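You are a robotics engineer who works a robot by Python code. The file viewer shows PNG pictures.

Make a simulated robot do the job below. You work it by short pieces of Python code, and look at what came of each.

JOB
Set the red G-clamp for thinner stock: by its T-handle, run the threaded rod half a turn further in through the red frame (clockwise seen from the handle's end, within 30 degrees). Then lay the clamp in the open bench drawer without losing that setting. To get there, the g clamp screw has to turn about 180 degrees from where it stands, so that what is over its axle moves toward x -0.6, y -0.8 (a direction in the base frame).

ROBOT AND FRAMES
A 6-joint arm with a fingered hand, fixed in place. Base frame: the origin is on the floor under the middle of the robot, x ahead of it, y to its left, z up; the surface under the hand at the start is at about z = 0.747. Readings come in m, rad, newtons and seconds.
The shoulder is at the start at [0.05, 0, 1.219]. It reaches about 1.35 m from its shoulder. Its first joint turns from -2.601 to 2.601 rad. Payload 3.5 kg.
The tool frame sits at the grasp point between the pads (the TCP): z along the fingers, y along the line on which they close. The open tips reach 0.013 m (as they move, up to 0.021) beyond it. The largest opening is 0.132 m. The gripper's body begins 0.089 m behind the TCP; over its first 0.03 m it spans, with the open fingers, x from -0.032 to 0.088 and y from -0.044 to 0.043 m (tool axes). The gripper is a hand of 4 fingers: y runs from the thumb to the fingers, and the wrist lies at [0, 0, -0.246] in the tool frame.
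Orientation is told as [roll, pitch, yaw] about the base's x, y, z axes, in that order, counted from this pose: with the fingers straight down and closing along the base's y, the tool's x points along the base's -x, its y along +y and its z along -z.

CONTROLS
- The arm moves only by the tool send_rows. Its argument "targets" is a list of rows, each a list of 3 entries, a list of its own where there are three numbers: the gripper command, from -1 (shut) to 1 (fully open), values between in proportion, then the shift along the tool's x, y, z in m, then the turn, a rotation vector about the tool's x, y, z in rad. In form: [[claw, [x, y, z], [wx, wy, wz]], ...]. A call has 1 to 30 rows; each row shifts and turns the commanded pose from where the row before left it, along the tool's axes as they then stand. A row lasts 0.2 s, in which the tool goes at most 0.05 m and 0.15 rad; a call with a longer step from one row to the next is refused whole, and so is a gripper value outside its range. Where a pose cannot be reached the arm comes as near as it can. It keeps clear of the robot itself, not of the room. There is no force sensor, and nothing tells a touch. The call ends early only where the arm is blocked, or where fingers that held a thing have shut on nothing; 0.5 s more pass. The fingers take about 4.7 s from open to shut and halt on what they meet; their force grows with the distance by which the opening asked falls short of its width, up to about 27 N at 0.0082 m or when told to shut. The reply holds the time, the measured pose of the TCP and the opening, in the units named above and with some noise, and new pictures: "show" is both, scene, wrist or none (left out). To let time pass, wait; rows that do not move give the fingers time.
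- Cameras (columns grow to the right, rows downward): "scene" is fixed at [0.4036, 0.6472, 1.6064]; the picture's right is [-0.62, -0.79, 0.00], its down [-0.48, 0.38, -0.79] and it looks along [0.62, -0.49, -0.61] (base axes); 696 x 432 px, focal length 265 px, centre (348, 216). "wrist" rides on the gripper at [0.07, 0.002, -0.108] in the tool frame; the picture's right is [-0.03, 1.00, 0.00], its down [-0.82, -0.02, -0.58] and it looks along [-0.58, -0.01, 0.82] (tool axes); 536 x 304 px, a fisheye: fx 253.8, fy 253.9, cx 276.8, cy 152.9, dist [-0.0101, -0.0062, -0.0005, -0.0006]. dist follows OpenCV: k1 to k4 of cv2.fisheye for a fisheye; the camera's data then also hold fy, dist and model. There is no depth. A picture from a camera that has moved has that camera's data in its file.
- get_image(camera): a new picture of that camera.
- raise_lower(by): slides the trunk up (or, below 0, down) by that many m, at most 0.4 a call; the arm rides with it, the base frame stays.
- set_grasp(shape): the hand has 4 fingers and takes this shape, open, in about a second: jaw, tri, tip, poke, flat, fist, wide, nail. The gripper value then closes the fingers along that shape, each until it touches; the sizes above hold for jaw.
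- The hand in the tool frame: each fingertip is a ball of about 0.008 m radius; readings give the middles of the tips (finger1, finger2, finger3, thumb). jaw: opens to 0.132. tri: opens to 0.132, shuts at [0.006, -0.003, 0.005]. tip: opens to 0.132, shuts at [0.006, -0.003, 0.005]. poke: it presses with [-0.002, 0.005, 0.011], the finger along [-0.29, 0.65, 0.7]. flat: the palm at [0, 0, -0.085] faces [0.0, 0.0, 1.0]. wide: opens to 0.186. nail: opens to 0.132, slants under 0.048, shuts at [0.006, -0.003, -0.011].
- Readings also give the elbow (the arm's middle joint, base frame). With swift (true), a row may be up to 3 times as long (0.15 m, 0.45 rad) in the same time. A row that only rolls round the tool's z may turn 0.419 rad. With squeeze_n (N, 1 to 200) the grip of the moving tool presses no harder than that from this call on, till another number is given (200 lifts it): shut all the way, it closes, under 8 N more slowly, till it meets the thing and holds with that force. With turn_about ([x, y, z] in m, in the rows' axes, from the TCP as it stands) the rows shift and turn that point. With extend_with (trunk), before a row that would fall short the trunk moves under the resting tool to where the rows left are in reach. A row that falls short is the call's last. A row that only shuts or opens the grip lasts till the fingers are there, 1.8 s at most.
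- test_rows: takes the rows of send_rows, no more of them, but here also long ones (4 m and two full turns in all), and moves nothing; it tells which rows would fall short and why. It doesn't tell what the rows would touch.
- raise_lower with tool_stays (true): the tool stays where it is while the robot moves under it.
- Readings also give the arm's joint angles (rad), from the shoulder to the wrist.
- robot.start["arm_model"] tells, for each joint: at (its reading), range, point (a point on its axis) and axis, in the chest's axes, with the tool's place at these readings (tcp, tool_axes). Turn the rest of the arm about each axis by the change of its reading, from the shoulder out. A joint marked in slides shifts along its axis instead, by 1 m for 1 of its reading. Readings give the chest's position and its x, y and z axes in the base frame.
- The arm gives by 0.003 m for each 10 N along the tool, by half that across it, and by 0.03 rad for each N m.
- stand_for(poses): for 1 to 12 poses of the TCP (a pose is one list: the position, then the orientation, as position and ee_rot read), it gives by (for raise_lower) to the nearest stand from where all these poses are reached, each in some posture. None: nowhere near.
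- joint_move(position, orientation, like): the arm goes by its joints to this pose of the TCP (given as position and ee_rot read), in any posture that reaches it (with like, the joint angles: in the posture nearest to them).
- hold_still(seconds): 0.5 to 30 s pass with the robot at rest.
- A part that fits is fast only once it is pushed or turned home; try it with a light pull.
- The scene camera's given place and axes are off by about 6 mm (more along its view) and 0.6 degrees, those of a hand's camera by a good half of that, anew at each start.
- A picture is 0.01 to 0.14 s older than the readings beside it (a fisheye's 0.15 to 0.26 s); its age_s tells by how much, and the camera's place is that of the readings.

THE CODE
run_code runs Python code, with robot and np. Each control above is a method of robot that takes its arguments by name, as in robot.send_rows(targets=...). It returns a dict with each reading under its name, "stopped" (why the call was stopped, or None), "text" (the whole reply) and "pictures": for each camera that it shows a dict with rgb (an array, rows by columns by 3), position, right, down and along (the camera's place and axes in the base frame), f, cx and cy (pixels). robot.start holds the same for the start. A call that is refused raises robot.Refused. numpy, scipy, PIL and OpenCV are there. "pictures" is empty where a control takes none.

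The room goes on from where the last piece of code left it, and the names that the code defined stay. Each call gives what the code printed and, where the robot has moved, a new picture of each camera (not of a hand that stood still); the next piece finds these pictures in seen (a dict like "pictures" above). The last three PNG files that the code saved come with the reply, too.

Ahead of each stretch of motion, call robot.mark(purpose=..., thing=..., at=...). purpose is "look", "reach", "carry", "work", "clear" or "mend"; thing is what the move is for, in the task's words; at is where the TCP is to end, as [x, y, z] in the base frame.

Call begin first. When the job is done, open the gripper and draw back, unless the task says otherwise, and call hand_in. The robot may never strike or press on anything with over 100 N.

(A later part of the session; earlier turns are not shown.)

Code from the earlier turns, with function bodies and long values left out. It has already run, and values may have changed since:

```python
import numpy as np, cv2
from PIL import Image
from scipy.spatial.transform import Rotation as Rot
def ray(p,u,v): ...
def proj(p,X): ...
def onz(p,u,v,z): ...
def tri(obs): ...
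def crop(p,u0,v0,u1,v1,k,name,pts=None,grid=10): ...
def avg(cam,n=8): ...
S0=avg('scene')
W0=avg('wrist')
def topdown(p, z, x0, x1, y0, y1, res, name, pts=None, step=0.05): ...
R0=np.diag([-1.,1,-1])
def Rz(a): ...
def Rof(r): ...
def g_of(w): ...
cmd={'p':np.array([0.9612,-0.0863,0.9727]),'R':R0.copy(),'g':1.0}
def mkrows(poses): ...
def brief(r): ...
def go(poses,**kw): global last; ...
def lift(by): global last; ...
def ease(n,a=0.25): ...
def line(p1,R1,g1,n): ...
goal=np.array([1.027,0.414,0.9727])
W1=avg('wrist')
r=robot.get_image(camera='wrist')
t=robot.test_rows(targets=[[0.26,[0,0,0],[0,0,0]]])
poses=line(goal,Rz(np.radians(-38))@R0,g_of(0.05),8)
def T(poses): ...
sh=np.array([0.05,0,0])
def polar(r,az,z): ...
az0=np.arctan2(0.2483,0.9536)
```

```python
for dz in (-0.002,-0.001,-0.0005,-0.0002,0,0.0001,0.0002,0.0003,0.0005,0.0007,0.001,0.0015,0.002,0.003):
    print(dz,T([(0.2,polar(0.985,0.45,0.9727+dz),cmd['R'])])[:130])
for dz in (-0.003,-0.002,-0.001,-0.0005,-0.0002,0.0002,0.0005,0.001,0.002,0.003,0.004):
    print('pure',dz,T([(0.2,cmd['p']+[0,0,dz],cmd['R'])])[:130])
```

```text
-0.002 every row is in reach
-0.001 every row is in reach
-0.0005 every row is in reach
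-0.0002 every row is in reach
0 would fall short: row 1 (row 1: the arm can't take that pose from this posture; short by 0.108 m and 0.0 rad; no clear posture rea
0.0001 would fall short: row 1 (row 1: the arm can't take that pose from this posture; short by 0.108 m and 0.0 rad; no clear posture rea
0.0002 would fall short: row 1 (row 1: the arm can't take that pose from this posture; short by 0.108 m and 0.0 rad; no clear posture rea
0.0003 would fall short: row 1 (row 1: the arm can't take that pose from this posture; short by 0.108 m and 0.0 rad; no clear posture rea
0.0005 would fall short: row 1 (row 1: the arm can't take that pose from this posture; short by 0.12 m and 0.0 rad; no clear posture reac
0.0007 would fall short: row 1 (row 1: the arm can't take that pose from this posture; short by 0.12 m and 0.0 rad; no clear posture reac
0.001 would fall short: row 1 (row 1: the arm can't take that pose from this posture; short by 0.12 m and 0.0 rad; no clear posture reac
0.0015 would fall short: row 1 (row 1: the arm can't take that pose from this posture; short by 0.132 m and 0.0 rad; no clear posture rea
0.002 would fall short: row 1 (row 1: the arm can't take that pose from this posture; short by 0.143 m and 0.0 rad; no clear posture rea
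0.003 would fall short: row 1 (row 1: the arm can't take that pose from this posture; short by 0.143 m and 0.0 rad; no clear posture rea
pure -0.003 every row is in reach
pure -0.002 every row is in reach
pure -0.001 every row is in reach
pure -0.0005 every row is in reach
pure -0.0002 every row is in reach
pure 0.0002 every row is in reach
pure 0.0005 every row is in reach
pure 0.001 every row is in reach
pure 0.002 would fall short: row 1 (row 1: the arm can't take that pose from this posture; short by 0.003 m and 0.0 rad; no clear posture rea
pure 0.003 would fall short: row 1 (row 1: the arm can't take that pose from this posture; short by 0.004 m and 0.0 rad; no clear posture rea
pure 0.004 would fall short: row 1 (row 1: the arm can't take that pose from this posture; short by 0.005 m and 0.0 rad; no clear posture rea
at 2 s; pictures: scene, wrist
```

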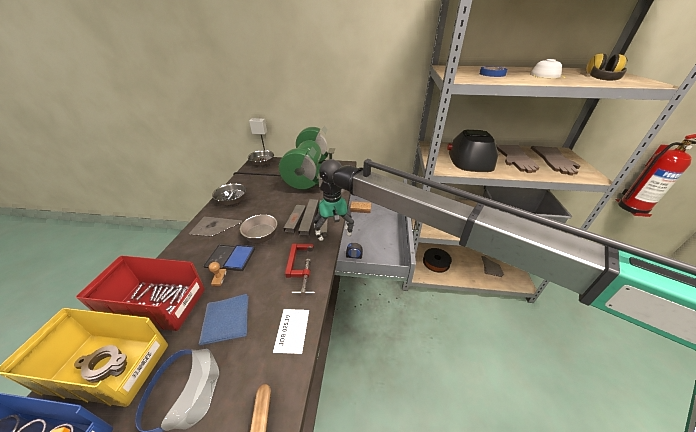

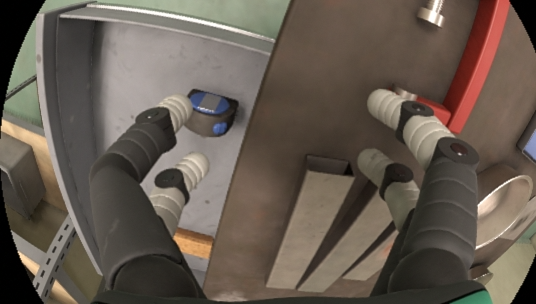

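```python
KEY='fingertips at the last pose, as now bent (base frame)'
def tips(v,w=(0,0,0)): return np.array(robot.test_rows(targets=[[float(cmd['g']),[float(x) for x in v],[float(x) for x in w]]])[KEY]).mean(0)
for i in range(3): print(tips([0,0,0]))
import time
t0=time.time()
Rm=np.stack([(tips(np.eye(3)[i]*1.0)-tips(-np.eye(3)[i]*1.0))/2 for i in range(3)],1)
print(Rm,time.time()-t0)
print(Rot.from_matrix(Rm@R0).as_euler('xyz'))
def ok(poses): return T(poses).startswith('every')
def zwin(p,R,lo=-0.008,hi=0.008,step=0.0004):
    d=[dz for dz in np.arange(lo,hi,step) if ok([(cmd['g'],np.array(p)+[0,0,dz],R)])]
    return (round(min(d),4),round(max(d),4)) if d else None
print('here',zwin(cmd['p'],cmd['R']))
print('az.45',zwin(polar(0.985,0.45,0.9727),cmd['R']))
print('az.05',zwin(polar(0.985,0.05,0.9727),cmd['R']))
print('r.8',zwin(polar(0.785,az0,0.9727),cmd['R']))
```

```text
[1.005 0.247 0.97 ]
[1.005 0.247 0.97 ]
[1.005 0.247 0.97 ]
[[-0.904   0.4274  0.    ]
 [ 0.4274  0.904   0.    ]
 [ 0.     -0.0005 -1.    ]] 2.801217555999756
[-0.0003  0.     -0.4416]
here (np.float64(-0.004), np.float64(0.0016))
az.45 (np.float64(-0.0044), np.float64(-0.0004))
az.05 (np.float64(-0.0032), np.float64(0.0))
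r.8 (np.float64(-0.0032), np.float64(0.0))
at 2 s; pictures: scene, wrist
```

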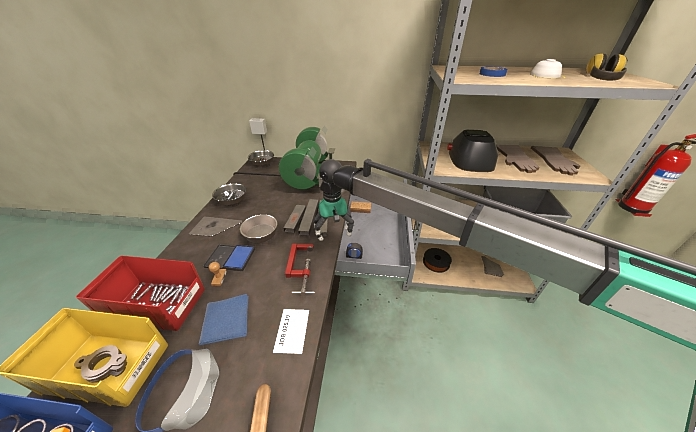

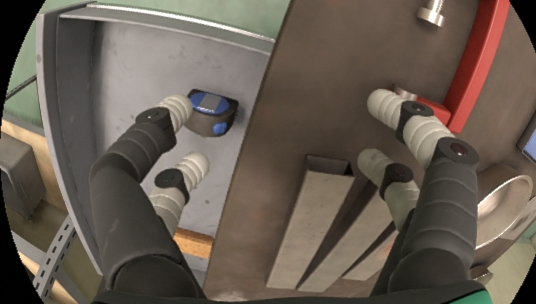

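```python
def sync():
    Rm=np.stack([(tips(np.eye(3)[i]*1.0)-tips(-np.eye(3)[i]*1.0))/2 for i in range(3)],1)
    U,_,Vt=np.linalg.svd(Rm); R=U@Vt
    off=np.array(last['fingertips']).mean(0)
    rng=np.random.default_rng(0); ps=[]
    for i in range(8):
        v=rng.uniform(-0.001,0.001,3); ps.append(tips(v)-R@(v+off))
    cmd['p']=np.mean(ps,0);cmd['R']=R
    print('sync',cmd['p'],Rot.from_matrix(R@R0).as_euler('xyz'))
sync()
zb=0.899
for h in (0.018,0.02,0.022):
    a=onz(W1,459.5,132.5,zb+h); b=onz(W1,508,8,zb+h); c=onz(W1,495,0,zb+h); d=onz(W1,448.5,129,zb+h)
    print(h,'outer',a,b,'inner',d,c,np.degrees(np.arctan2(*(a-b)[1::-1])))
print('inner bottom',onz(W1,478,0,zb),onz(W1,442.5,103,zb))
topdown(W1,zb+0.02,0.85,1.2,0.15,0.5,0.0004,'a.png')
topdown(S0,zb+0.02,0.85,1.2,0.15,0.5,0.0004,'b.png')
```

```text
sync [1.005  0.247  0.9748] [-0.0003  0.     -0.4416]
0.018 outer [1.0986 0.3871 0.917 ] [0.9991 0.4653 0.917 ] inner [1.0891 0.3746 0.917 ] [0.9898 0.4485 0.917 ] -38.158635211054936
0.02 outer [1.0967 0.3858 0.919 ] [0.9984 0.463  0.919 ] inner [1.0873 0.3735 0.919 ] [0.9892 0.4465 0.919 ] -38.15863521105495
0.022 outer [1.0948 0.3845 0.921 ] [0.9977 0.4608 0.921 ] inner [1.0855 0.3723 0.921 ] [0.9886 0.4444 0.921 ] -38.15863521105498
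inner bottom [0.9917 0.443  0.899 ] [1.0737 0.3808 0.899 ]
at 2 s; pictures: scene, wrist, a.png, b.png
```

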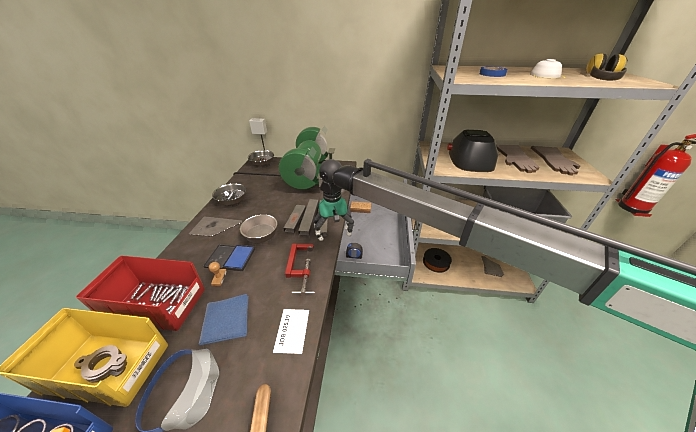

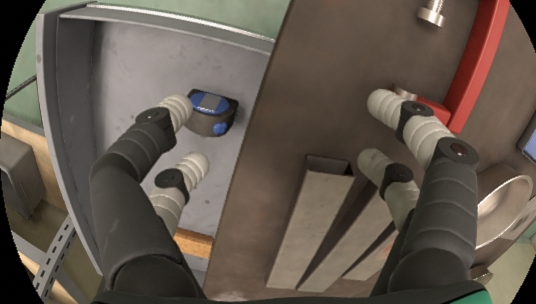

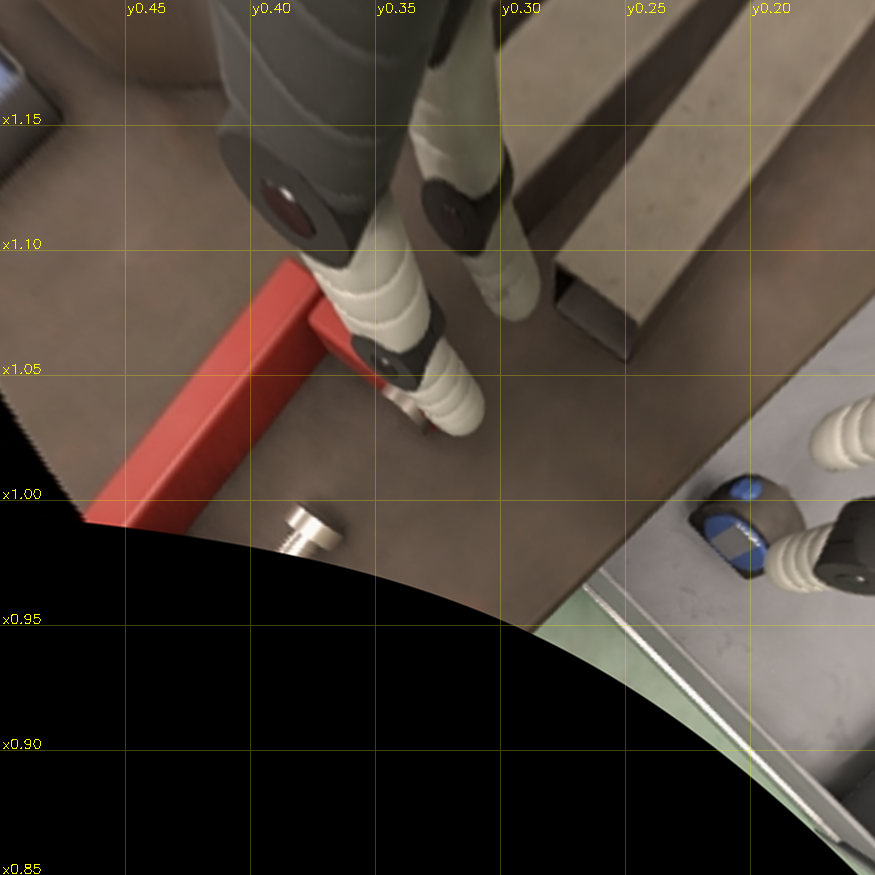

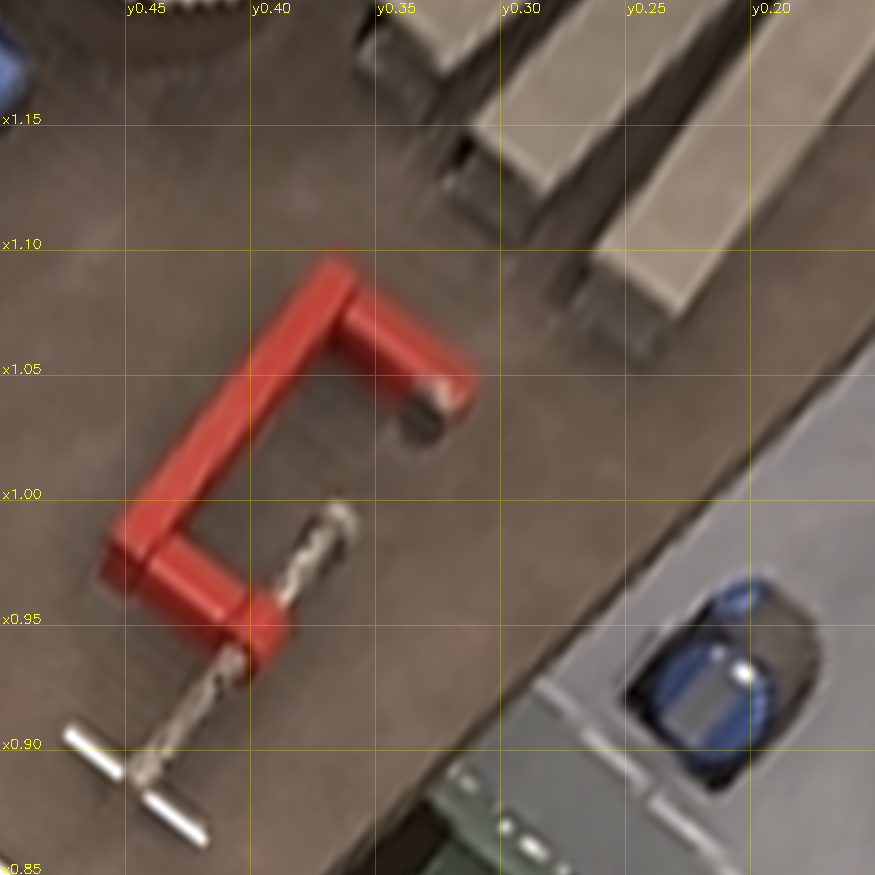

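```python
goal=np.array([1.0245,0.4285,0.9725]);Rg=Rz(np.radians(-38.2))@R0
print(zwin(goal,Rg))
poses=line(goal,Rg,g_of(0.045),8)
poses=[(g,np.array([q[0],q[1],0.9725]),Q) for g,q,Q in poses]
print(T(poses))
if ok(poses):
    go(poses); print([l for l in last['text'].split('\n') if 'reach' in l])
    W2=avg('wrist');crop(W2,0,0,536,304,3,'a.png',grid=20)
```

```text
(np.float64(-0.002), np.float64(0.002))
every row is in reach
{'stopped': None, 'time_s': 4.6, 'position': [1.0238, 0.429, 0.9715], 'ee_rot': [-0.002, 0.003, -0.668], 'gripper_width': 0.043, 'joint angles': [-0.415, 0.0, 0.269, 0.318, 0.002, -1.576, -0.487], 'chest position': [-0.0001, -0.0012, 1.2198], 'fingertips': [[0.0179, 0.0301, 0.0044], [-0.0186, 0.0311, 0.005], [-0.018, -0.0298, 0.005], [0.0172, -0.0298, 0.006]]}
cmd err [-0.0007  0.0005 -0.001 ] [ 0.0003  0.0036 -0.0013]
[]
at 5 s; pictures: scene, wrist, a.png
```

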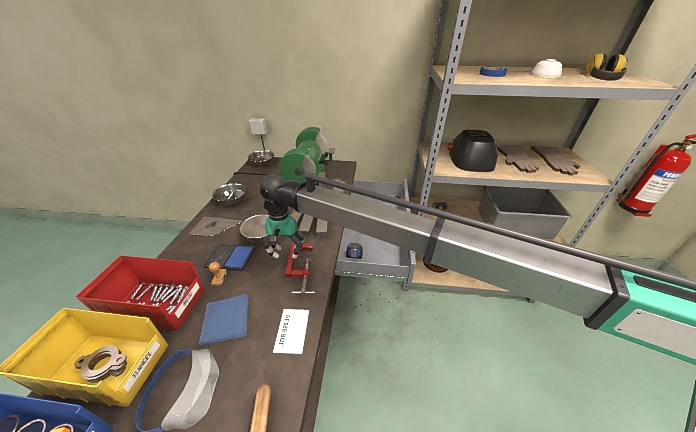

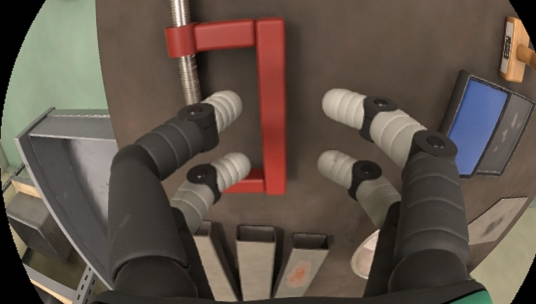

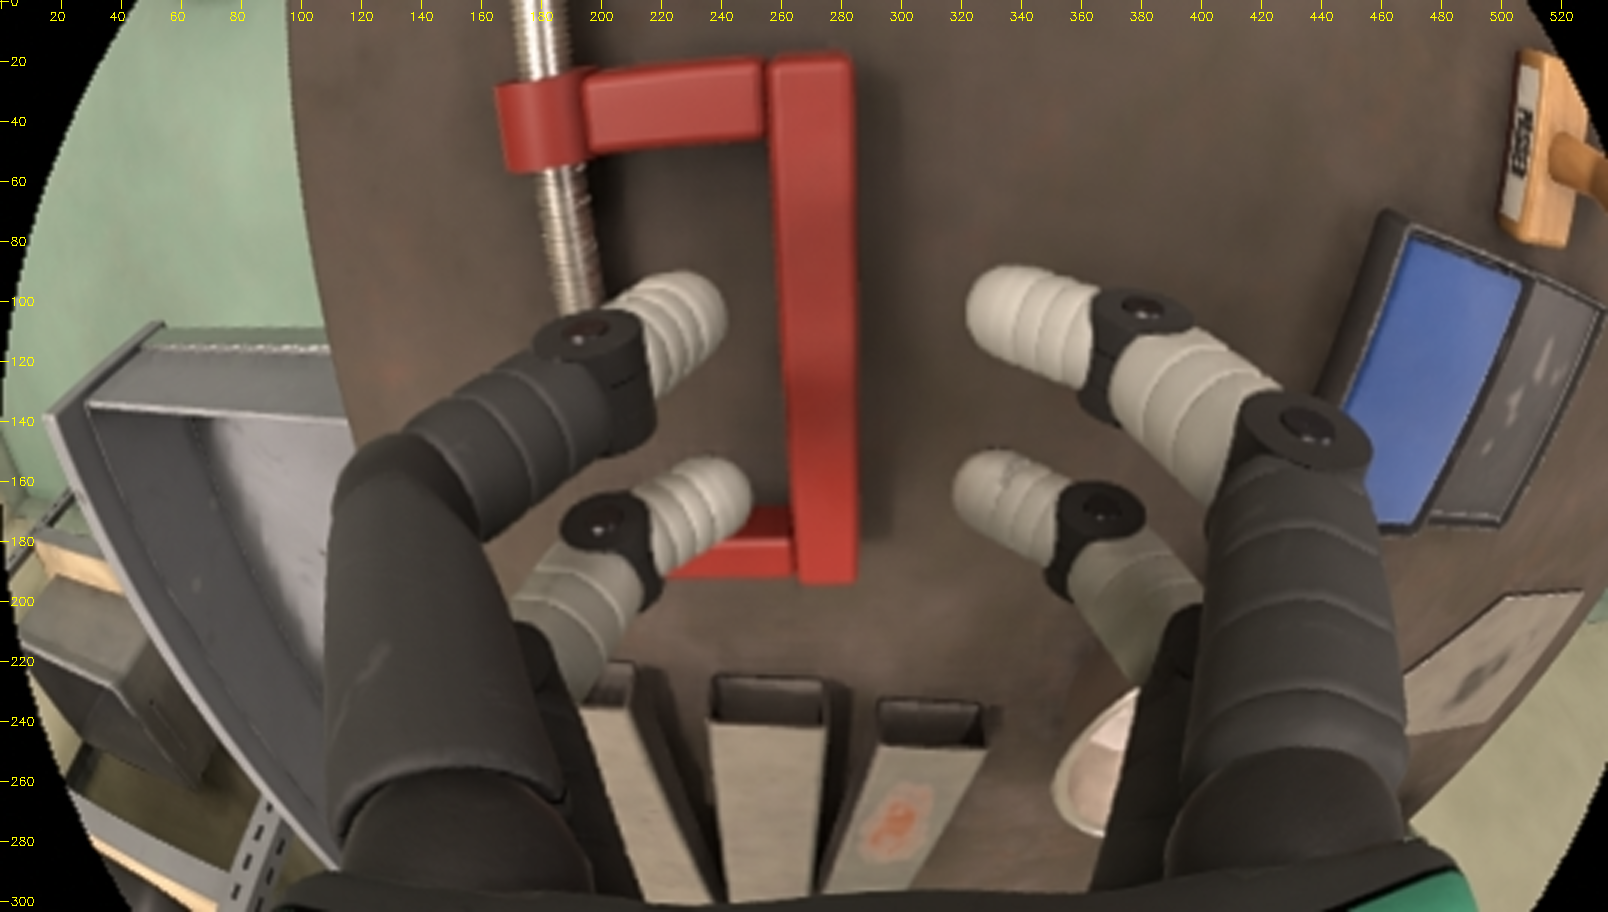

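```python
print('spine far out',tri([(W2,285,194),(W1,459.5,132.5)]))
print('spine far in',tri([(W2,265.5,194),(W1,448.5,129)]))
print('tube c2 bottom',tri([(W2,211,220),(W1,348.5,160.5)]))
print('tube c2 top',tri([(W2,209,235.5),(W1,354,176)]))
print('stain',tri([(W2,130,123),(W1,258.5,213.5)]))
print('drawer corner',tri([(W2,28.5,133.5),(W1,59,14.5)]),tri([(W2,15,137),(W1,36,13.5)]))
Rl=Rof(last);pl=np.array(last['position'])
ft=[proj(W2,pl+Rl@np.array(t)) for t in last['fingertips']]
print(ft)
crop(W2,150,0,400,220,5,'a.png',pts=ft)
for name,(u,v,h) in {'far out':(285,194,.022),'far in':(265.5,194,.022),'near out':(283.5,17,.022),'near in':(255.5,18,.022),'boss':(181,41,.011),'rod0':(180.5,0,.011),'rod1':(192,100,.011)}.items():
    X=onz(W2,u,v,zb+h); print(name,X,cmd['R'].T@(X-cmd['p']))
print('edge',onz(W2,95.5,5,zb),onz(W2,115,140,zb),onz(W1,293,2,zb),onz(W1,207,280,zb))
```

```text
spine far out (array([1.0924, 0.3826, 0.9242]), [0.0005061284792271715, 0.0005061284792270684])
spine far in (array([1.0818, 0.37  , 0.925 ]), [2.2098063816081855e-06, 2.2098063814429425e-06])
tube c2 bottom (array([1.0915, 0.2782, 0.9014]), [1.1756972456165373e-05, 1.1756972455679497e-05])
tube c2 top (array([1.0933, 0.2782, 0.9218]), [0.00040178423127560275, 0.00040178423127566184])
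stain (array([0.9752, 0.3018, 0.988 ]), [0.06811722929748534, 0.06811722929748533])
drawer corner (array([0.7981, 0.0601, 0.8356]), [0.0002473904127638645, 0.0002473904127639177]) (array([0.7755, 0.0437, 0.855 ]), [0.0018066045617043723, 0.0018066045617042795])
[array([333.7876, 105.2625]), array([329.3161, 163.4065]), array([222.9748, 164.6495]), array([213.6932, 108.1367])]
far out [1.0955 0.3804 0.921 ] [-0.0855  0.0061  0.0515]
far in [1.0847 0.3673 0.921 ] [-0.0851 -0.0109  0.0515]
near out [0.9833 0.4697 0.921 ] [0.0579 0.0069 0.0515]
near in [0.9729 0.4565 0.921 ] [ 0.0579 -0.0099  0.0515]
boss [0.9489 0.4073 0.91  ] [ 0.0463 -0.0634  0.0625]
rod0 [0.9278 0.4279 0.91  ] [ 0.0756 -0.0603  0.0625]
rod1 [0.9854 0.38   0.91  ] [ 0.0007 -0.0623  0.0625]
edge [0.8651 0.3737 0.899 ] [0.9559 0.2804 0.899 ] [0.9496 0.2889 0.899 ] [1.236  0.0032 0.899 ]
at 5 s; pictures: a.png
```

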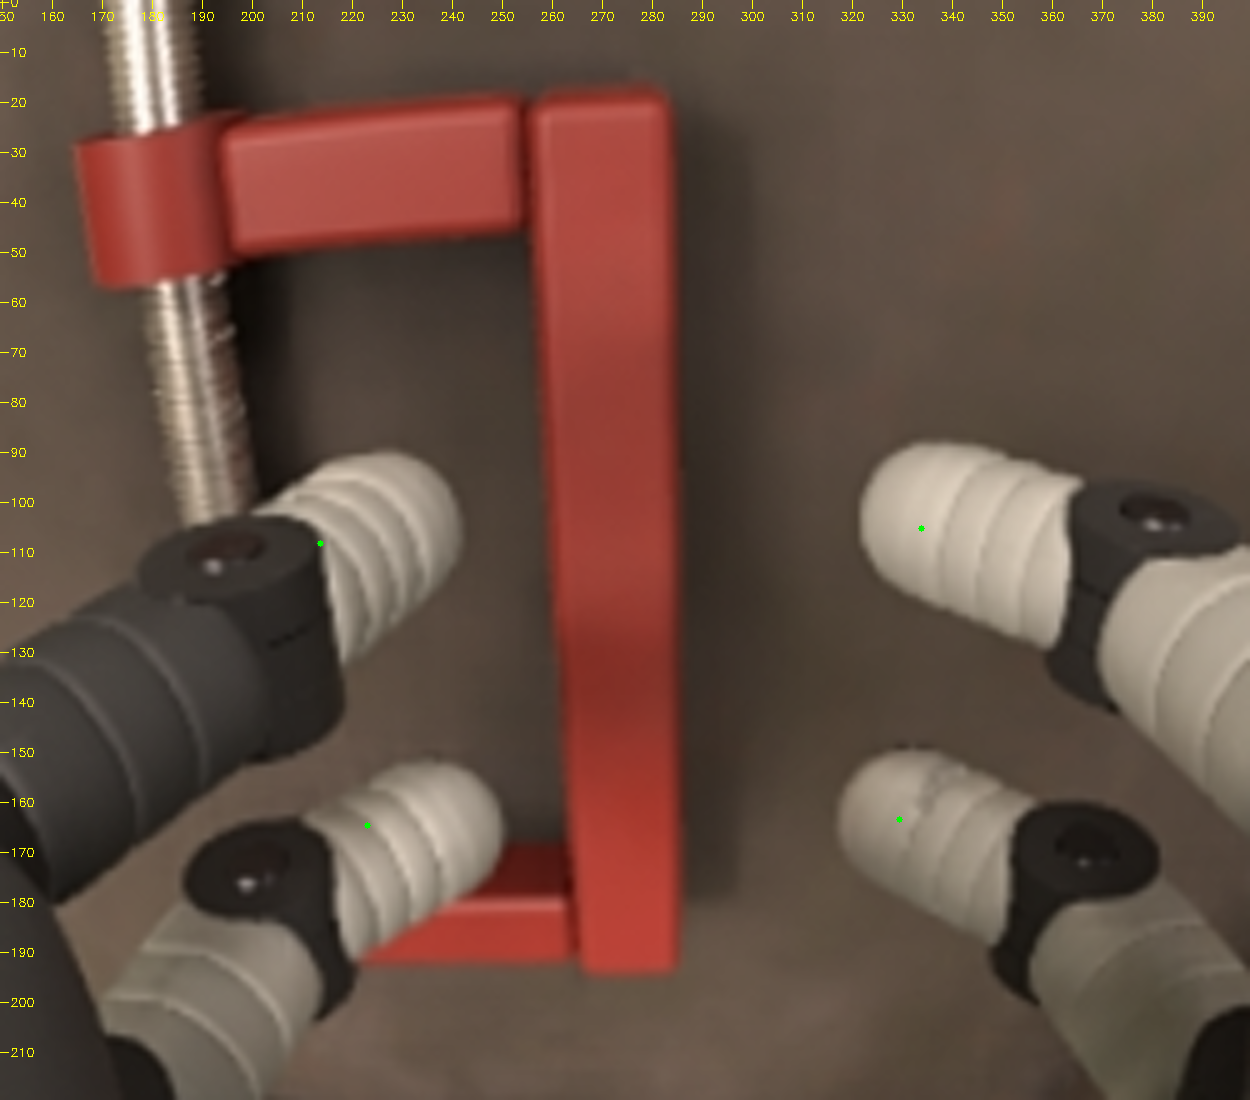

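```python
def tile(items,name,k=8,w=30):
    ims=[]
    for p,u,v in items:
        u=int(u);v=int(v)
        pad=cv2.copyMakeBorder(p['rgb'],w,w,w,w,cv2.BORDER_CONSTANT)
        c=cv2.resize(pad[v:v+2*w,u:u+2*w],None,fx=k,fy=k,interpolation=cv2.INTER_CUBIC)
        for uu in range((u-w+9)//10*10,u+w,10):
            x=int((uu-u+w+.5)*k);cv2.line(c,(x,0),(x,8),(255,255,0),1);cv2.putText(c,str(uu),(x-12,20),0,0.4,(255,255,0),1)
        for vv in range((v-w+9)//10*10,v+w,10):
            y=int((vv-v+w+.5)*k);cv2.line(c,(0,y),(8,y),(255,255,0),1);cv2.putText(c,str(vv),(10,y+4),0,0.4,(255,255,0),1)
        ims.append(c)
    while len(ims)%4: ims.append(ims[0]*0)
    Image.fromarray(np.vstack([np.hstack(ims[i:i+4]) for i in range(0,len(ims),4)])).save(name)
from scipy.optimize import least_squares
from scipy.ndimage import map_coordinates
def ball(p,u,v,r,a0,a1):
    g=p['rgb'].astype(float).mean(2)
    for it in range(2):
        E=[]
        for a in np.radians(np.linspace(a0,a1,25)):
            rs=np.arange(r-5,r+5,0.25); pr=map_coordinates(g,[v+rs*np.sin(a),u+rs*np.cos(a)],order=1)
            d=np.gradient(pr); i=np.argmin(d); E.append([u+rs[i]*np.cos(a),v+rs[i]*np.sin(a)])
        E=np.array(E); s_=least_squares(lambda x:np.hypot(E[:,0]-x[0],E[:,1]-x[1])-x[2],[u,v,r],loss='soft_l1',f_scale=0.5); u,v,r=s_.x
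    return np.array([u,v,r,np.std(s_.fun)])
B2=[ball(W2,338,104,16,130,280),ball(W2,331,162.5,14,130,280),ball(W2,236.5,165,14,-100,30),ball(W2,226.5,105,16,-100,50)]
B1=[ball(W1,382,104,15,140,280),ball(W1,371,162,14,140,280)]
print(np.array(B2),np.array(B1))
for t in last['fingertips']: print(0.008/np.linalg.norm(np.array(t)-[0.07,0.002,-0.108])*253.8)
```

```text
[[336.6059 103.4332  15.1717   0.2082]
 [331.6189 163.6762  14.2539   0.2014]
 [236.4419 165.7962  13.5564   0.2328]
 [226.3251 105.3744  15.2002   0.6387]] [[381.3633 103.1625  14.705    0.1945]
 [370.0127 161.3031  13.1202   0.3679]]
15.98305189090806
13.858249274016531
13.839413699158754
15.667170377515339
at 5 s; pictures: none, as the robot has not moved
```

```python
def corr(p,x):
    A=np.stack([p['right'],p['down'],p['along']],1); B=A@Rot.from_rotvec(x[3:6]).as_matrix()
    q=dict(p); q['position']=np.array(p['position'])+A@x[:3]; q['right'],q['down'],q['along']=B.T; return q
views={'S0':S0,'W0':W0,'W1':W1,'W2':W2}
LM={'spotA':[('S0',384,248),('W0',334,62.5),('W1',131.7,116.5)],
'spotB':[('S0',358.5,229.3),('W0',330,163.5)],
'spotC':[('S0',353.2,224.8),('W0',327,182.5),('W1',206.7,201.3)],
't1':[('S0',326.3,231.3),('W0',519,184),('W1',307.5,170.3)],
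't2':[('S0',315.3,231.3),('W0',522,195),('W1',354,176),('W2',209,235.5)],
't1b':[('W0',511,175),('W1',305.7,154)],
't2b':[('W2',211,220),('W1',348.5,160.5)],
't3':[('S0',308.5,230.3),('W0',521,204),('W2',236,240)],
't4':[('S0',297.8,230.3),('W2',275,241.5)],
't5':[('S0',293.5,228.5),('W2',291,246.5)],
't6':[('S0',283,227),('W2',328.5,249)],
'tf1':[('S0',328.8,199.3),('W1',265.5,285.5)],
'sfo':[('S0',292,243.3),('W2',285,194),('W1',459.5,132.5)],
'sfi':[('S0',296,243.3),('W2',265.5,194),('W1',448.5,129)],
'sno':[('S0',284.7,273),('W2',283.5,17)],
'sni':[('S0',290,273),('W2',255.5,18)],
'boss':[('S0',306.3,272.5),('W2',183,39.5)],
'dc':[('S0',408.5,266),('W2',28.5,133.5),('W1',59,14.5)],
'df':[('S0',414.5,263),('W2',15,137),('W1',36,13.5)]}
tipsW=[('W2',pl+Rl@np.array(t),Rl[:,1]*-np.sign(t[1]),b[:2]) for t,b in zip(last['fingertips'],B2)]
def BA():
    global xw,xs,LP
    names=list(LM); X0=np.array([tri([(views[k],u,v) for k,u,v in LM[n]])[0] for n in names])
    wv=[k for k in views if k[0]=='W']
    def res(x,rep=False):
        V={k:(corr(p,x[6:12]) if k[0]=='S' else corr(p,x[:6]+x[13+6*wv.index(k):19+6*wv.index(k)])) for k,p in views.items()}
        n0=13+6*len(wv); X=x[n0:].reshape(-1,3); r=[]
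        for n,Xi in zip(names,X):
            e=[proj(V[k],Xi)-[u,v] for k,u,v in LM[n]]; r+= [q/0.8 for q in e]
            if rep: print(n,Xi,np.round(np.ravel(e),1))
        for k,Xt,inw,b in tipsW: r.append((proj(V[k],Xt+inw*x[12])-b)/1.5)
        r+=[x[:3]/0.0035,x[3:6]/0.006,x[6:9]/0.007,x[9:12]/0.0105,(x[13:n0].reshape(-1,6)/[.0005,.0005,.0005,.002,.002,.002]).ravel()]
        return np.concatenate(r)
    s_=least_squares(res,np.r_[np.zeros(13+6*len(wv)),X0.ravel()],loss='soft_l1',f_scale=2,x_scale=0.01)
    res(s_.x,True); xw,xs=s_.x[:6],s_.x[6:12]; print(xw,xs,s_.x[12])
    LP=dict(zip(names,s_.x[13+6*len(wv):].reshape(-1,3)))
BA()
for n in('sfo','sfi','sno','sni','boss'): print(n,Rl.T@(LP[n]-pl))
```

```text
spotA [ 0.9833 -0.0112  0.7434] [ 0.3 -0.3  0.1 -0.4  0.4  0.3]
spotB [ 1.1577 -0.0023  0.7413] [-0.1 -0.2 -0.  -0.1]
spotC [ 1.1983 -0.0037  0.744 ] [ 0.3 -0.3  0.  -0.2  0.2  0.2]
t1 [1.0685 0.2409 0.9194] [-0.1  0.2  0.   0.5 -0.1 -0.2]
t2 [1.0932 0.2742 0.9193] [ 0.2  0.4  0.1 -0.1 -0.   0.2  0.1 -0.1]
t1b [1.0689 0.2415 0.8973] [ 0.  -0.3  0.1  0.2]
t2b [1.0913 0.2743 0.8991] [ 0.1  0.3 -0.1 -0.3]
t3 [1.1159 0.2928 0.9195] [-0.1  0.3 -0.   0.3 -0.1 -0.1]
t4 [1.1429 0.3247 0.9201] [-0.  -0.1 -0.  -0. ]
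t5 [1.1584 0.3342 0.9228] [0.1 0.1 0.  0. ]
t6 [1.1916 0.3617 0.9225] [0.3 0.2 0.1 0. ]
tf1 [1.2445 0.1078 0.9196] [-0.3  0.1 -0.1  0. ]
sfo [1.0917 0.3784 0.9218] [-0.2 -0.4 -0.1 -0.3  0.   0.2]
sfi [1.0813 0.3659 0.9225] [ 0.2 -0.4  0.2  0.2 -0.1 -0.4]
sno [0.9823 0.465  0.9191] [-0.1  0.  -0.   0. ]
sni [0.972  0.4518 0.9186] [-0.3  0.1 -0.   0. ]
boss [0.9487 0.4047 0.9079] [-0.2  0.2 -0.   0. ]
dc [0.7981 0.0524 0.8296] [-0.3 -0.1  0.3 -0.3 -0.3  0.1]
df [0.779  0.0424 0.8545] [ 0.3  0.2 -0.9  0.3  0.7  0.1]
[-0.0045 -0.0001  0.0038 -0.0013  0.0045 -0.0019] [-0.0038  0.0041 -0.0026 -0.0034 -0.0019 -0.0007] 0.0036356026849878533
sfo [-0.0848  0.0024  0.0494]
sfi [-0.0844 -0.0139  0.0487]
sno [0.0548 0.0027 0.0526]
sni [ 0.0546 -0.0141  0.0531]
boss [ 0.0437 -0.0655  0.0639]
at 5 s; pictures: none, as the robot has not moved
```

```python
def shot(n=6,ns=4):
    return corr(avg('wrist',n),xw),corr(avg('scene',ns),xs)
def short(): 
    l=[l for l in last['text'].split('\n') if 'reach' in l or 'block' in l]
    if l: print(l)
    return bool(l) or bool(last['stopped'])
p1=cmd['p']+cmd['R']@[0,-0.0055,0]
robot.mark(purpose='reach',thing='red G-clamp',at=[float(p1[0]),float(p1[1]),0.9145])
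poses=line(p1,cmd['R'],g_of(0.038),1); print(T(poses))
go(poses); short()
lift(-0.057)
W3,S3=shot();crop(W3,0,0,536,304,3,'a.png',grid=20);crop(S3,240,200,340,310,9,'b.png')
```

```text
every row is in reach
{'stopped': None, 'time_s': 5.5, 'position': [1.0223, 0.4244, 0.9715], 'ee_rot': [0.0, 0.003, -0.668], 'gripper_width': 0.0367, 'joint angles': [-0.412, 0.0, 0.265, 0.316, 0.002, -1.574, -0.49], 'chest position': [-0.0002, -0.0012, 1.2198], 'fingertips': [[0.0179, 0.0259, 0.0058], [-0.0184, 0.0259, 0.0054], [-0.0183, -0.0273, 0.0047], [0.0182, -0.0269, 0.0054]]}
cmd err [ 0.0012  0.0002 -0.001 ] [ 0.0019  0.0024 -0.0013]
{'stopped': None, 'time_s': 6.7, 'position': [1.0228, 0.4254, 0.9153], 'ee_rot': [0.0, 0.003, -0.668], 'gripper_width': 0.0372, 'joint angles': [-0.412, 0.0, 0.265, 0.316, 0.002, -1.574, -0.49], 'chest position': [-0.0001, 0.0002, 1.161], 'fingertips': [[0.0179, 0.0259, 0.0058], [-0.018, 0.027, 0.0047], [-0.0183, -0.0273, 0.0047], [0.0182, -0.0269, 0.0054]]}
cmd err [ 0.0017  0.0012 -0.0002]
at 7 s; pictures: scene, wrist, a.png, b.png
```

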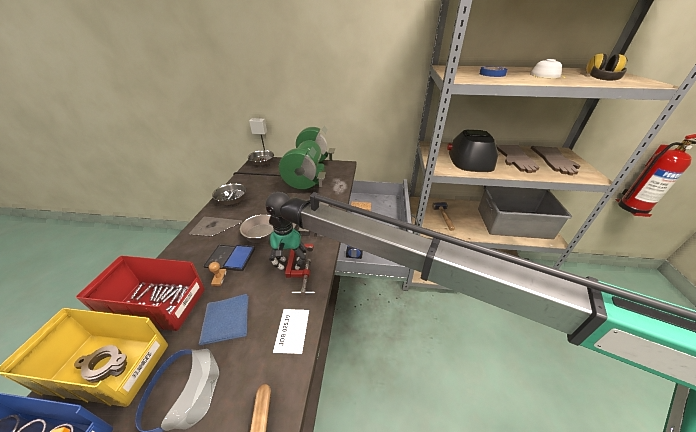

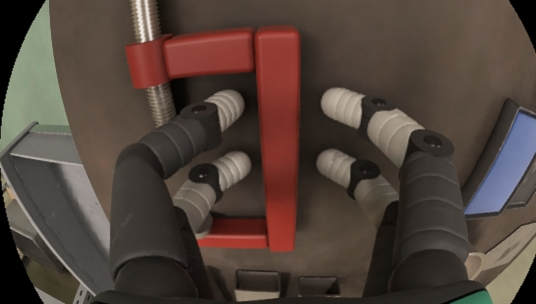

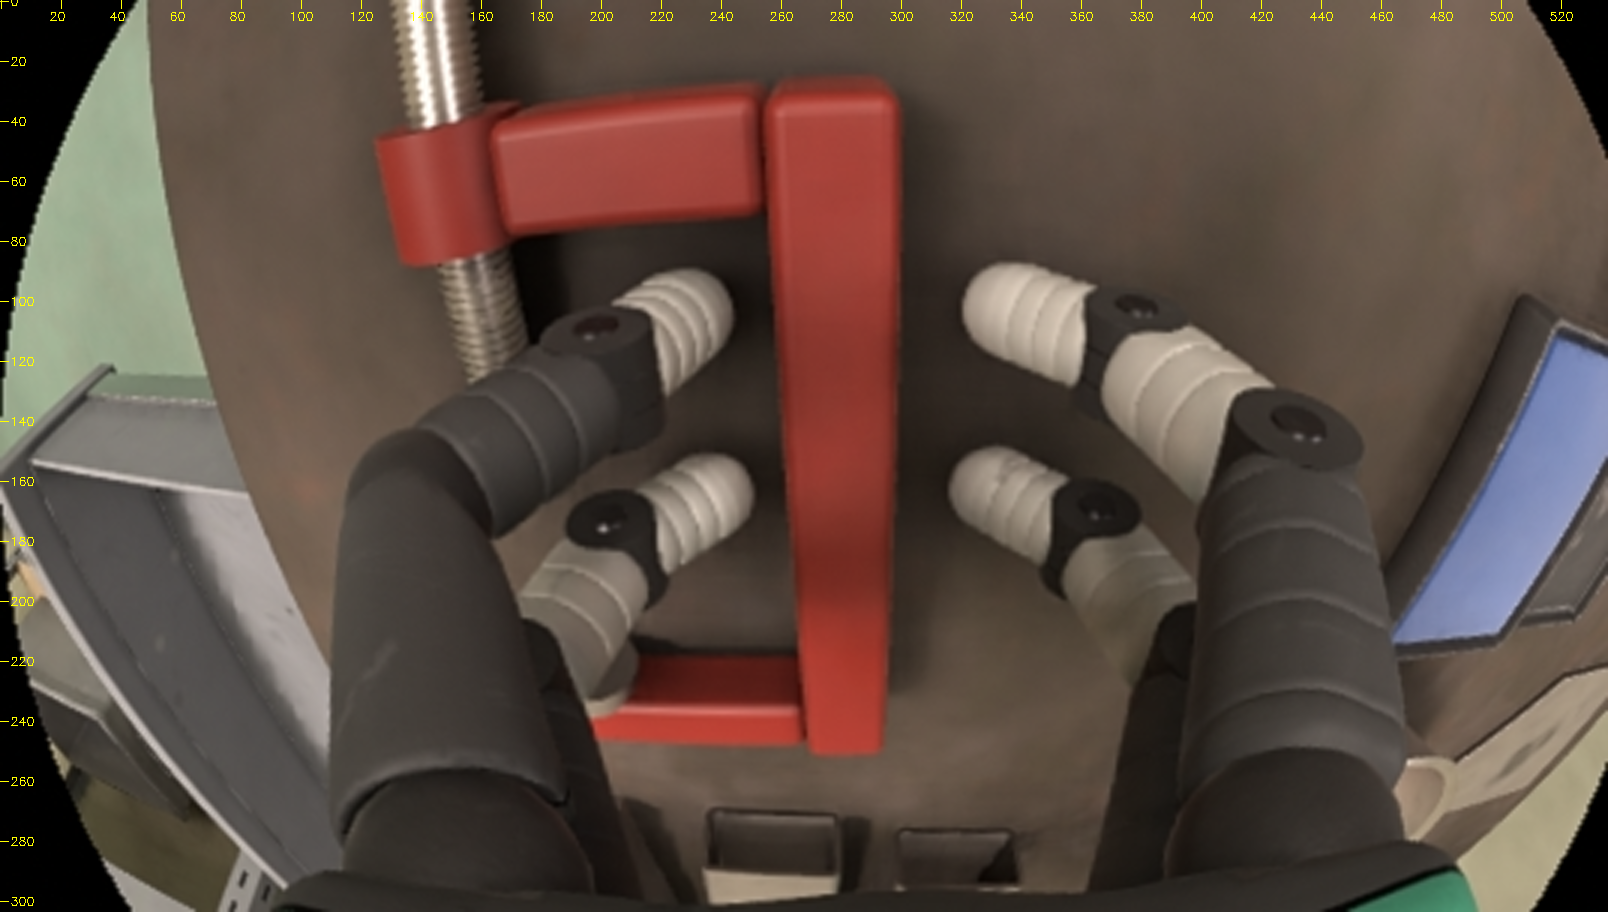

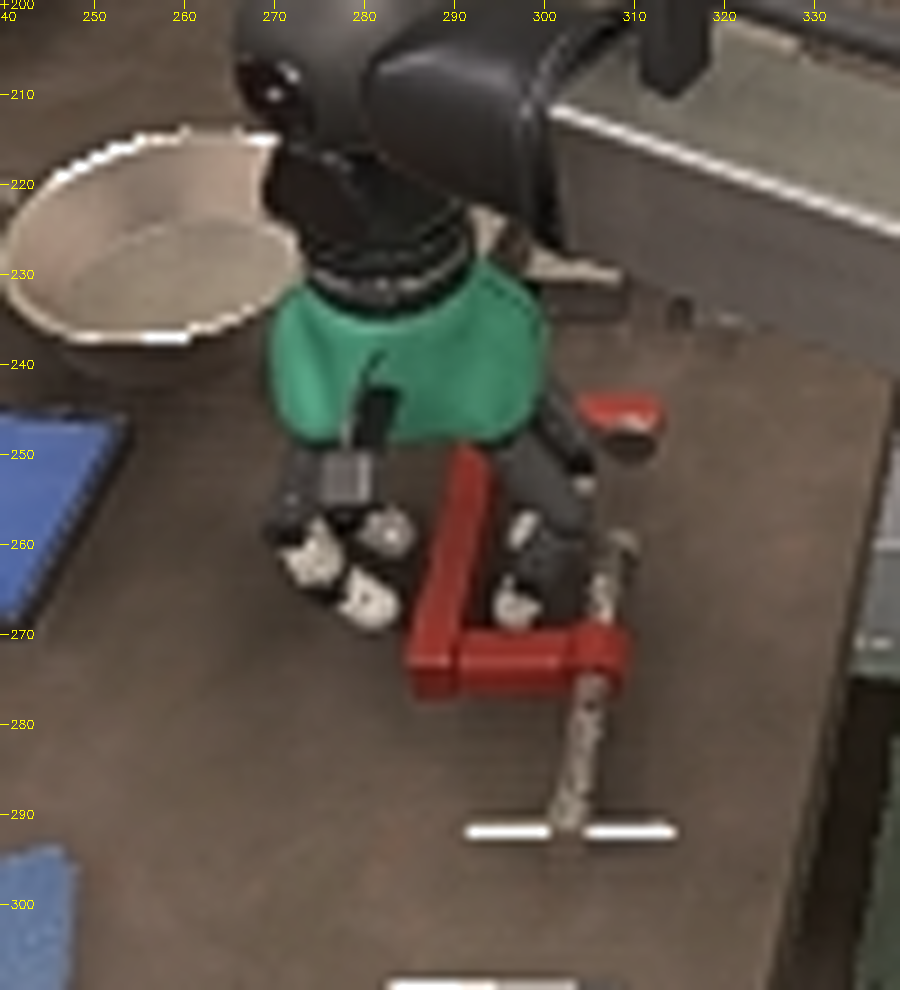

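```python
W2c=corr(W2,xw);W1c=corr(W1,xw);S0c=corr(S0,xs)
a=tri([(W2c,285,194),(W3,294,251),(W1c,459.5,132.5)]);b=tri([(W2c,265.5,194),(W3,268,251),(W1c,448.5,129)])
print(a,b); print('boss corner',tri([(W2c,164.5,28.5),(W3,124.5,46.5)]),tri([(W2c,169,56),(W3,133,86.5)]))
if abs(a[0][2]-0.921)<0.003:
    go([(-1,cmd['p'],cmd['R'])],squeeze_n=200); short()
    W4,S4=shot();crop(W4,0,0,536,304,3,'a.png',grid=20)
```

```text
(array([1.0927, 0.3789, 0.9213]), [0.0007057841712464637, 0.0010512386933266642, 0.0006573495175891713]) (array([1.0816, 0.366 , 0.9221]), [0.00020250981167865996, 0.0002155945091619201, 0.00029381930944506654])
boss corner (array([0.934 , 0.4024, 0.9113]), [0.000297216651519732, 0.0002972166515198045]) (array([0.9509, 0.3921, 0.9152]), [0.0005857152968530111, 0.0005857152968531587])
{'stopped': None, 'time_s': 8.4, 'position': [1.0229, 0.4254, 0.915], 'ee_rot': [0.0, 0.005, -0.668], 'gripper_width': 0.014, 'joint angles': [-0.412, 0.0, 0.265, 0.316, 0.003, -1.574, -0.49], 'chest position': [0.0001, 0.0003, 1.161], 'fingertips': [[0.0176, 0.0133, 0.0053], [-0.0174, 0.0131, 0.0044], [-0.018, -0.0141, 0.0049], [0.0186, -0.0129, 0.0047]]}
cmd err [ 0.0018  0.0012 -0.0005] [ 0.0031  0.0039 -0.0013]
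at 8 s; pictures: scene, wrist, a.png
```

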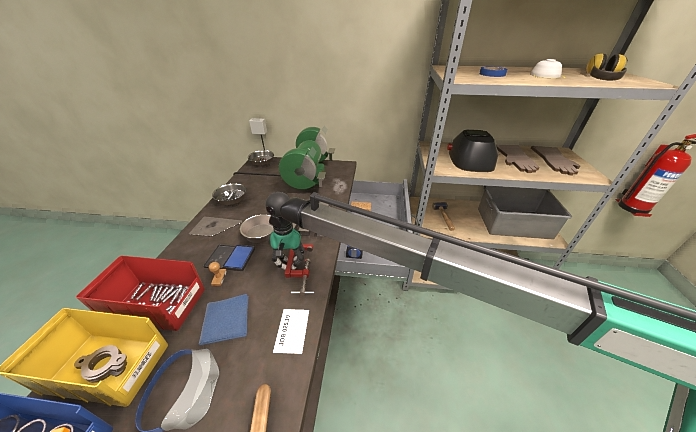

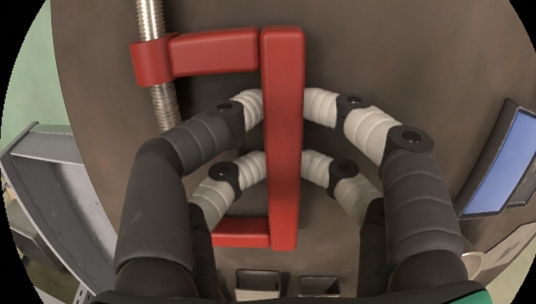

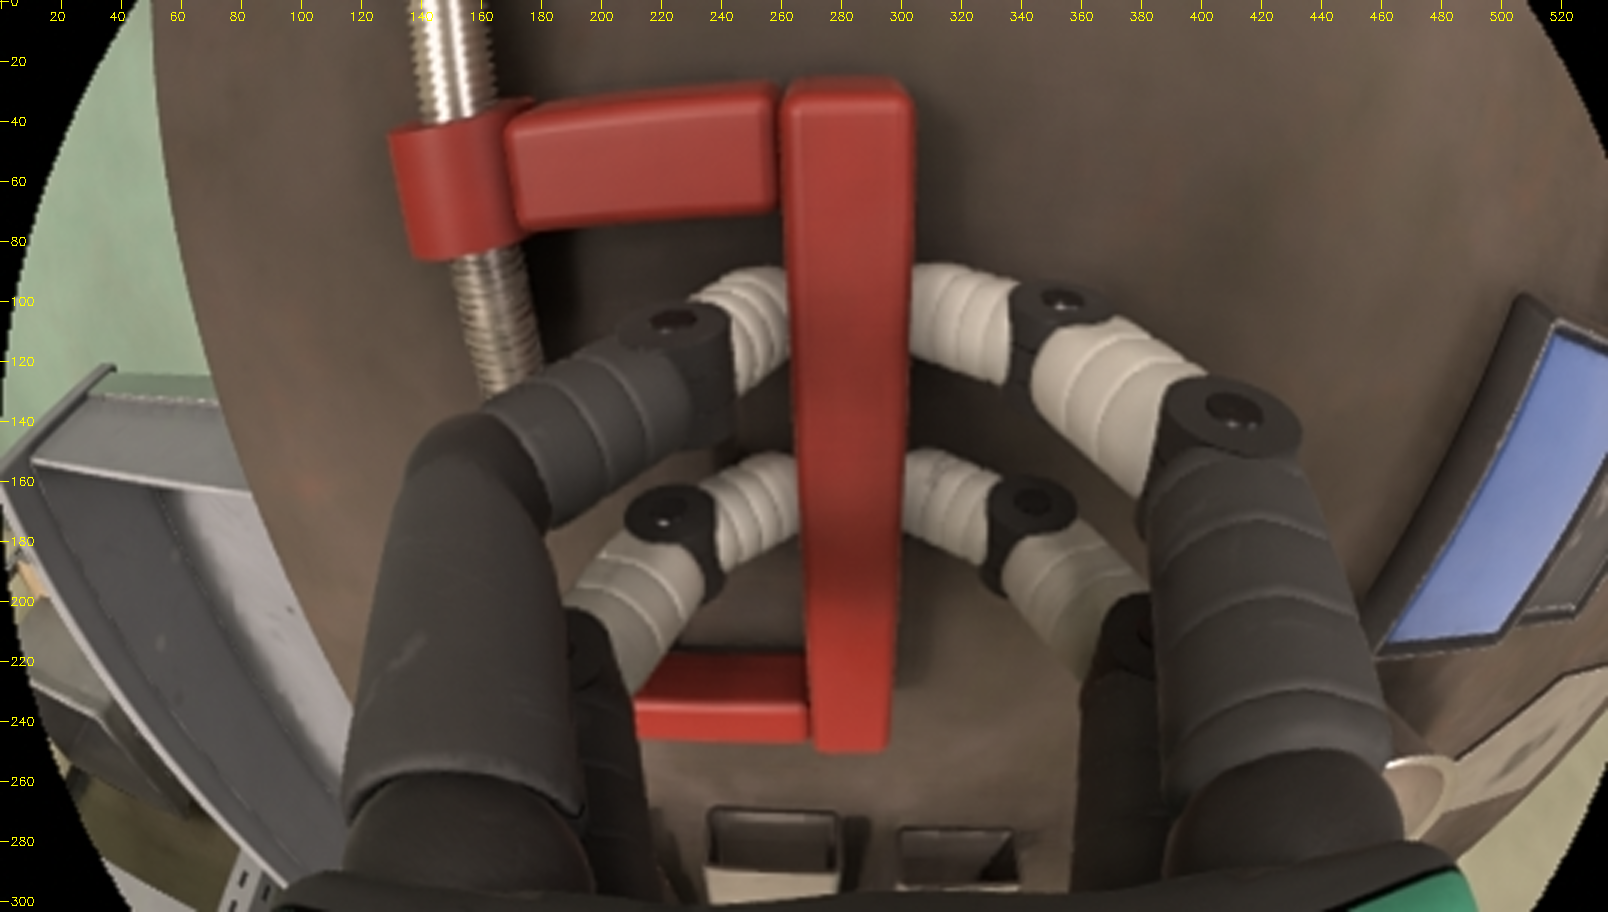

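```python
zb=0.8985
E=np.array([onz(W2c,95.5,5,zb),onz(W2c,115,140,zb),onz(W1c,293,2,zb),onz(W1c,207,280,zb),onz(W4,50,5,zb),onz(W4,83,164,zb)]);print(E,E[:,0]+E[:,1])
phi=np.radians(22);u=np.array([np.cos(phi),np.sin(phi),0]);lf=np.array([-u[1],u[0],0])
place=sh+0.98*u+0.060*lf; print(place)
robot.mark(purpose='carry',thing='red G-clamp',at=[float(place[0]),float(place[1]),0.915])
lift(0.02)
W5,S5=shot();crop(W5,0,0,536,304,3,'a.png',grid=20);crop(S5,240,200,340,310,9,'b.png')
```

```text
[[0.8665 0.3703 0.8985]
 [0.9561 0.2789 0.8985]
 [0.9497 0.2842 0.8985]
 [1.2335 0.0035 0.8985]
 [0.8635 0.3766 0.8985]
 [0.9478 0.2919 0.8985]] [1.2368 1.235  1.2339 1.237  1.2401 1.2398]
[0.9362 0.4227 0.    ]
{'stopped': None, 'time_s': 9.2, 'position': [1.0227, 0.4241, 0.9376], 'ee_rot': [0.001, 0.003, -0.668], 'gripper_width': 0.014, 'joint angles': [-0.412, 0.0, 0.265, 0.316, 0.003, -1.571, -0.49], 'chest position': [0.0008, -0.0002, 1.1851], 'fingertips': [[0.0176, 0.0133, 0.0053], [-0.0184, 0.0128, 0.004], [-0.018, -0.0141, 0.0049], [0.0186, -0.0129, 0.0047]]}
cmd err [ 0.0016 -0.0001  0.0021]
at 9 s; pictures: scene, wrist, a.png, b.png
```

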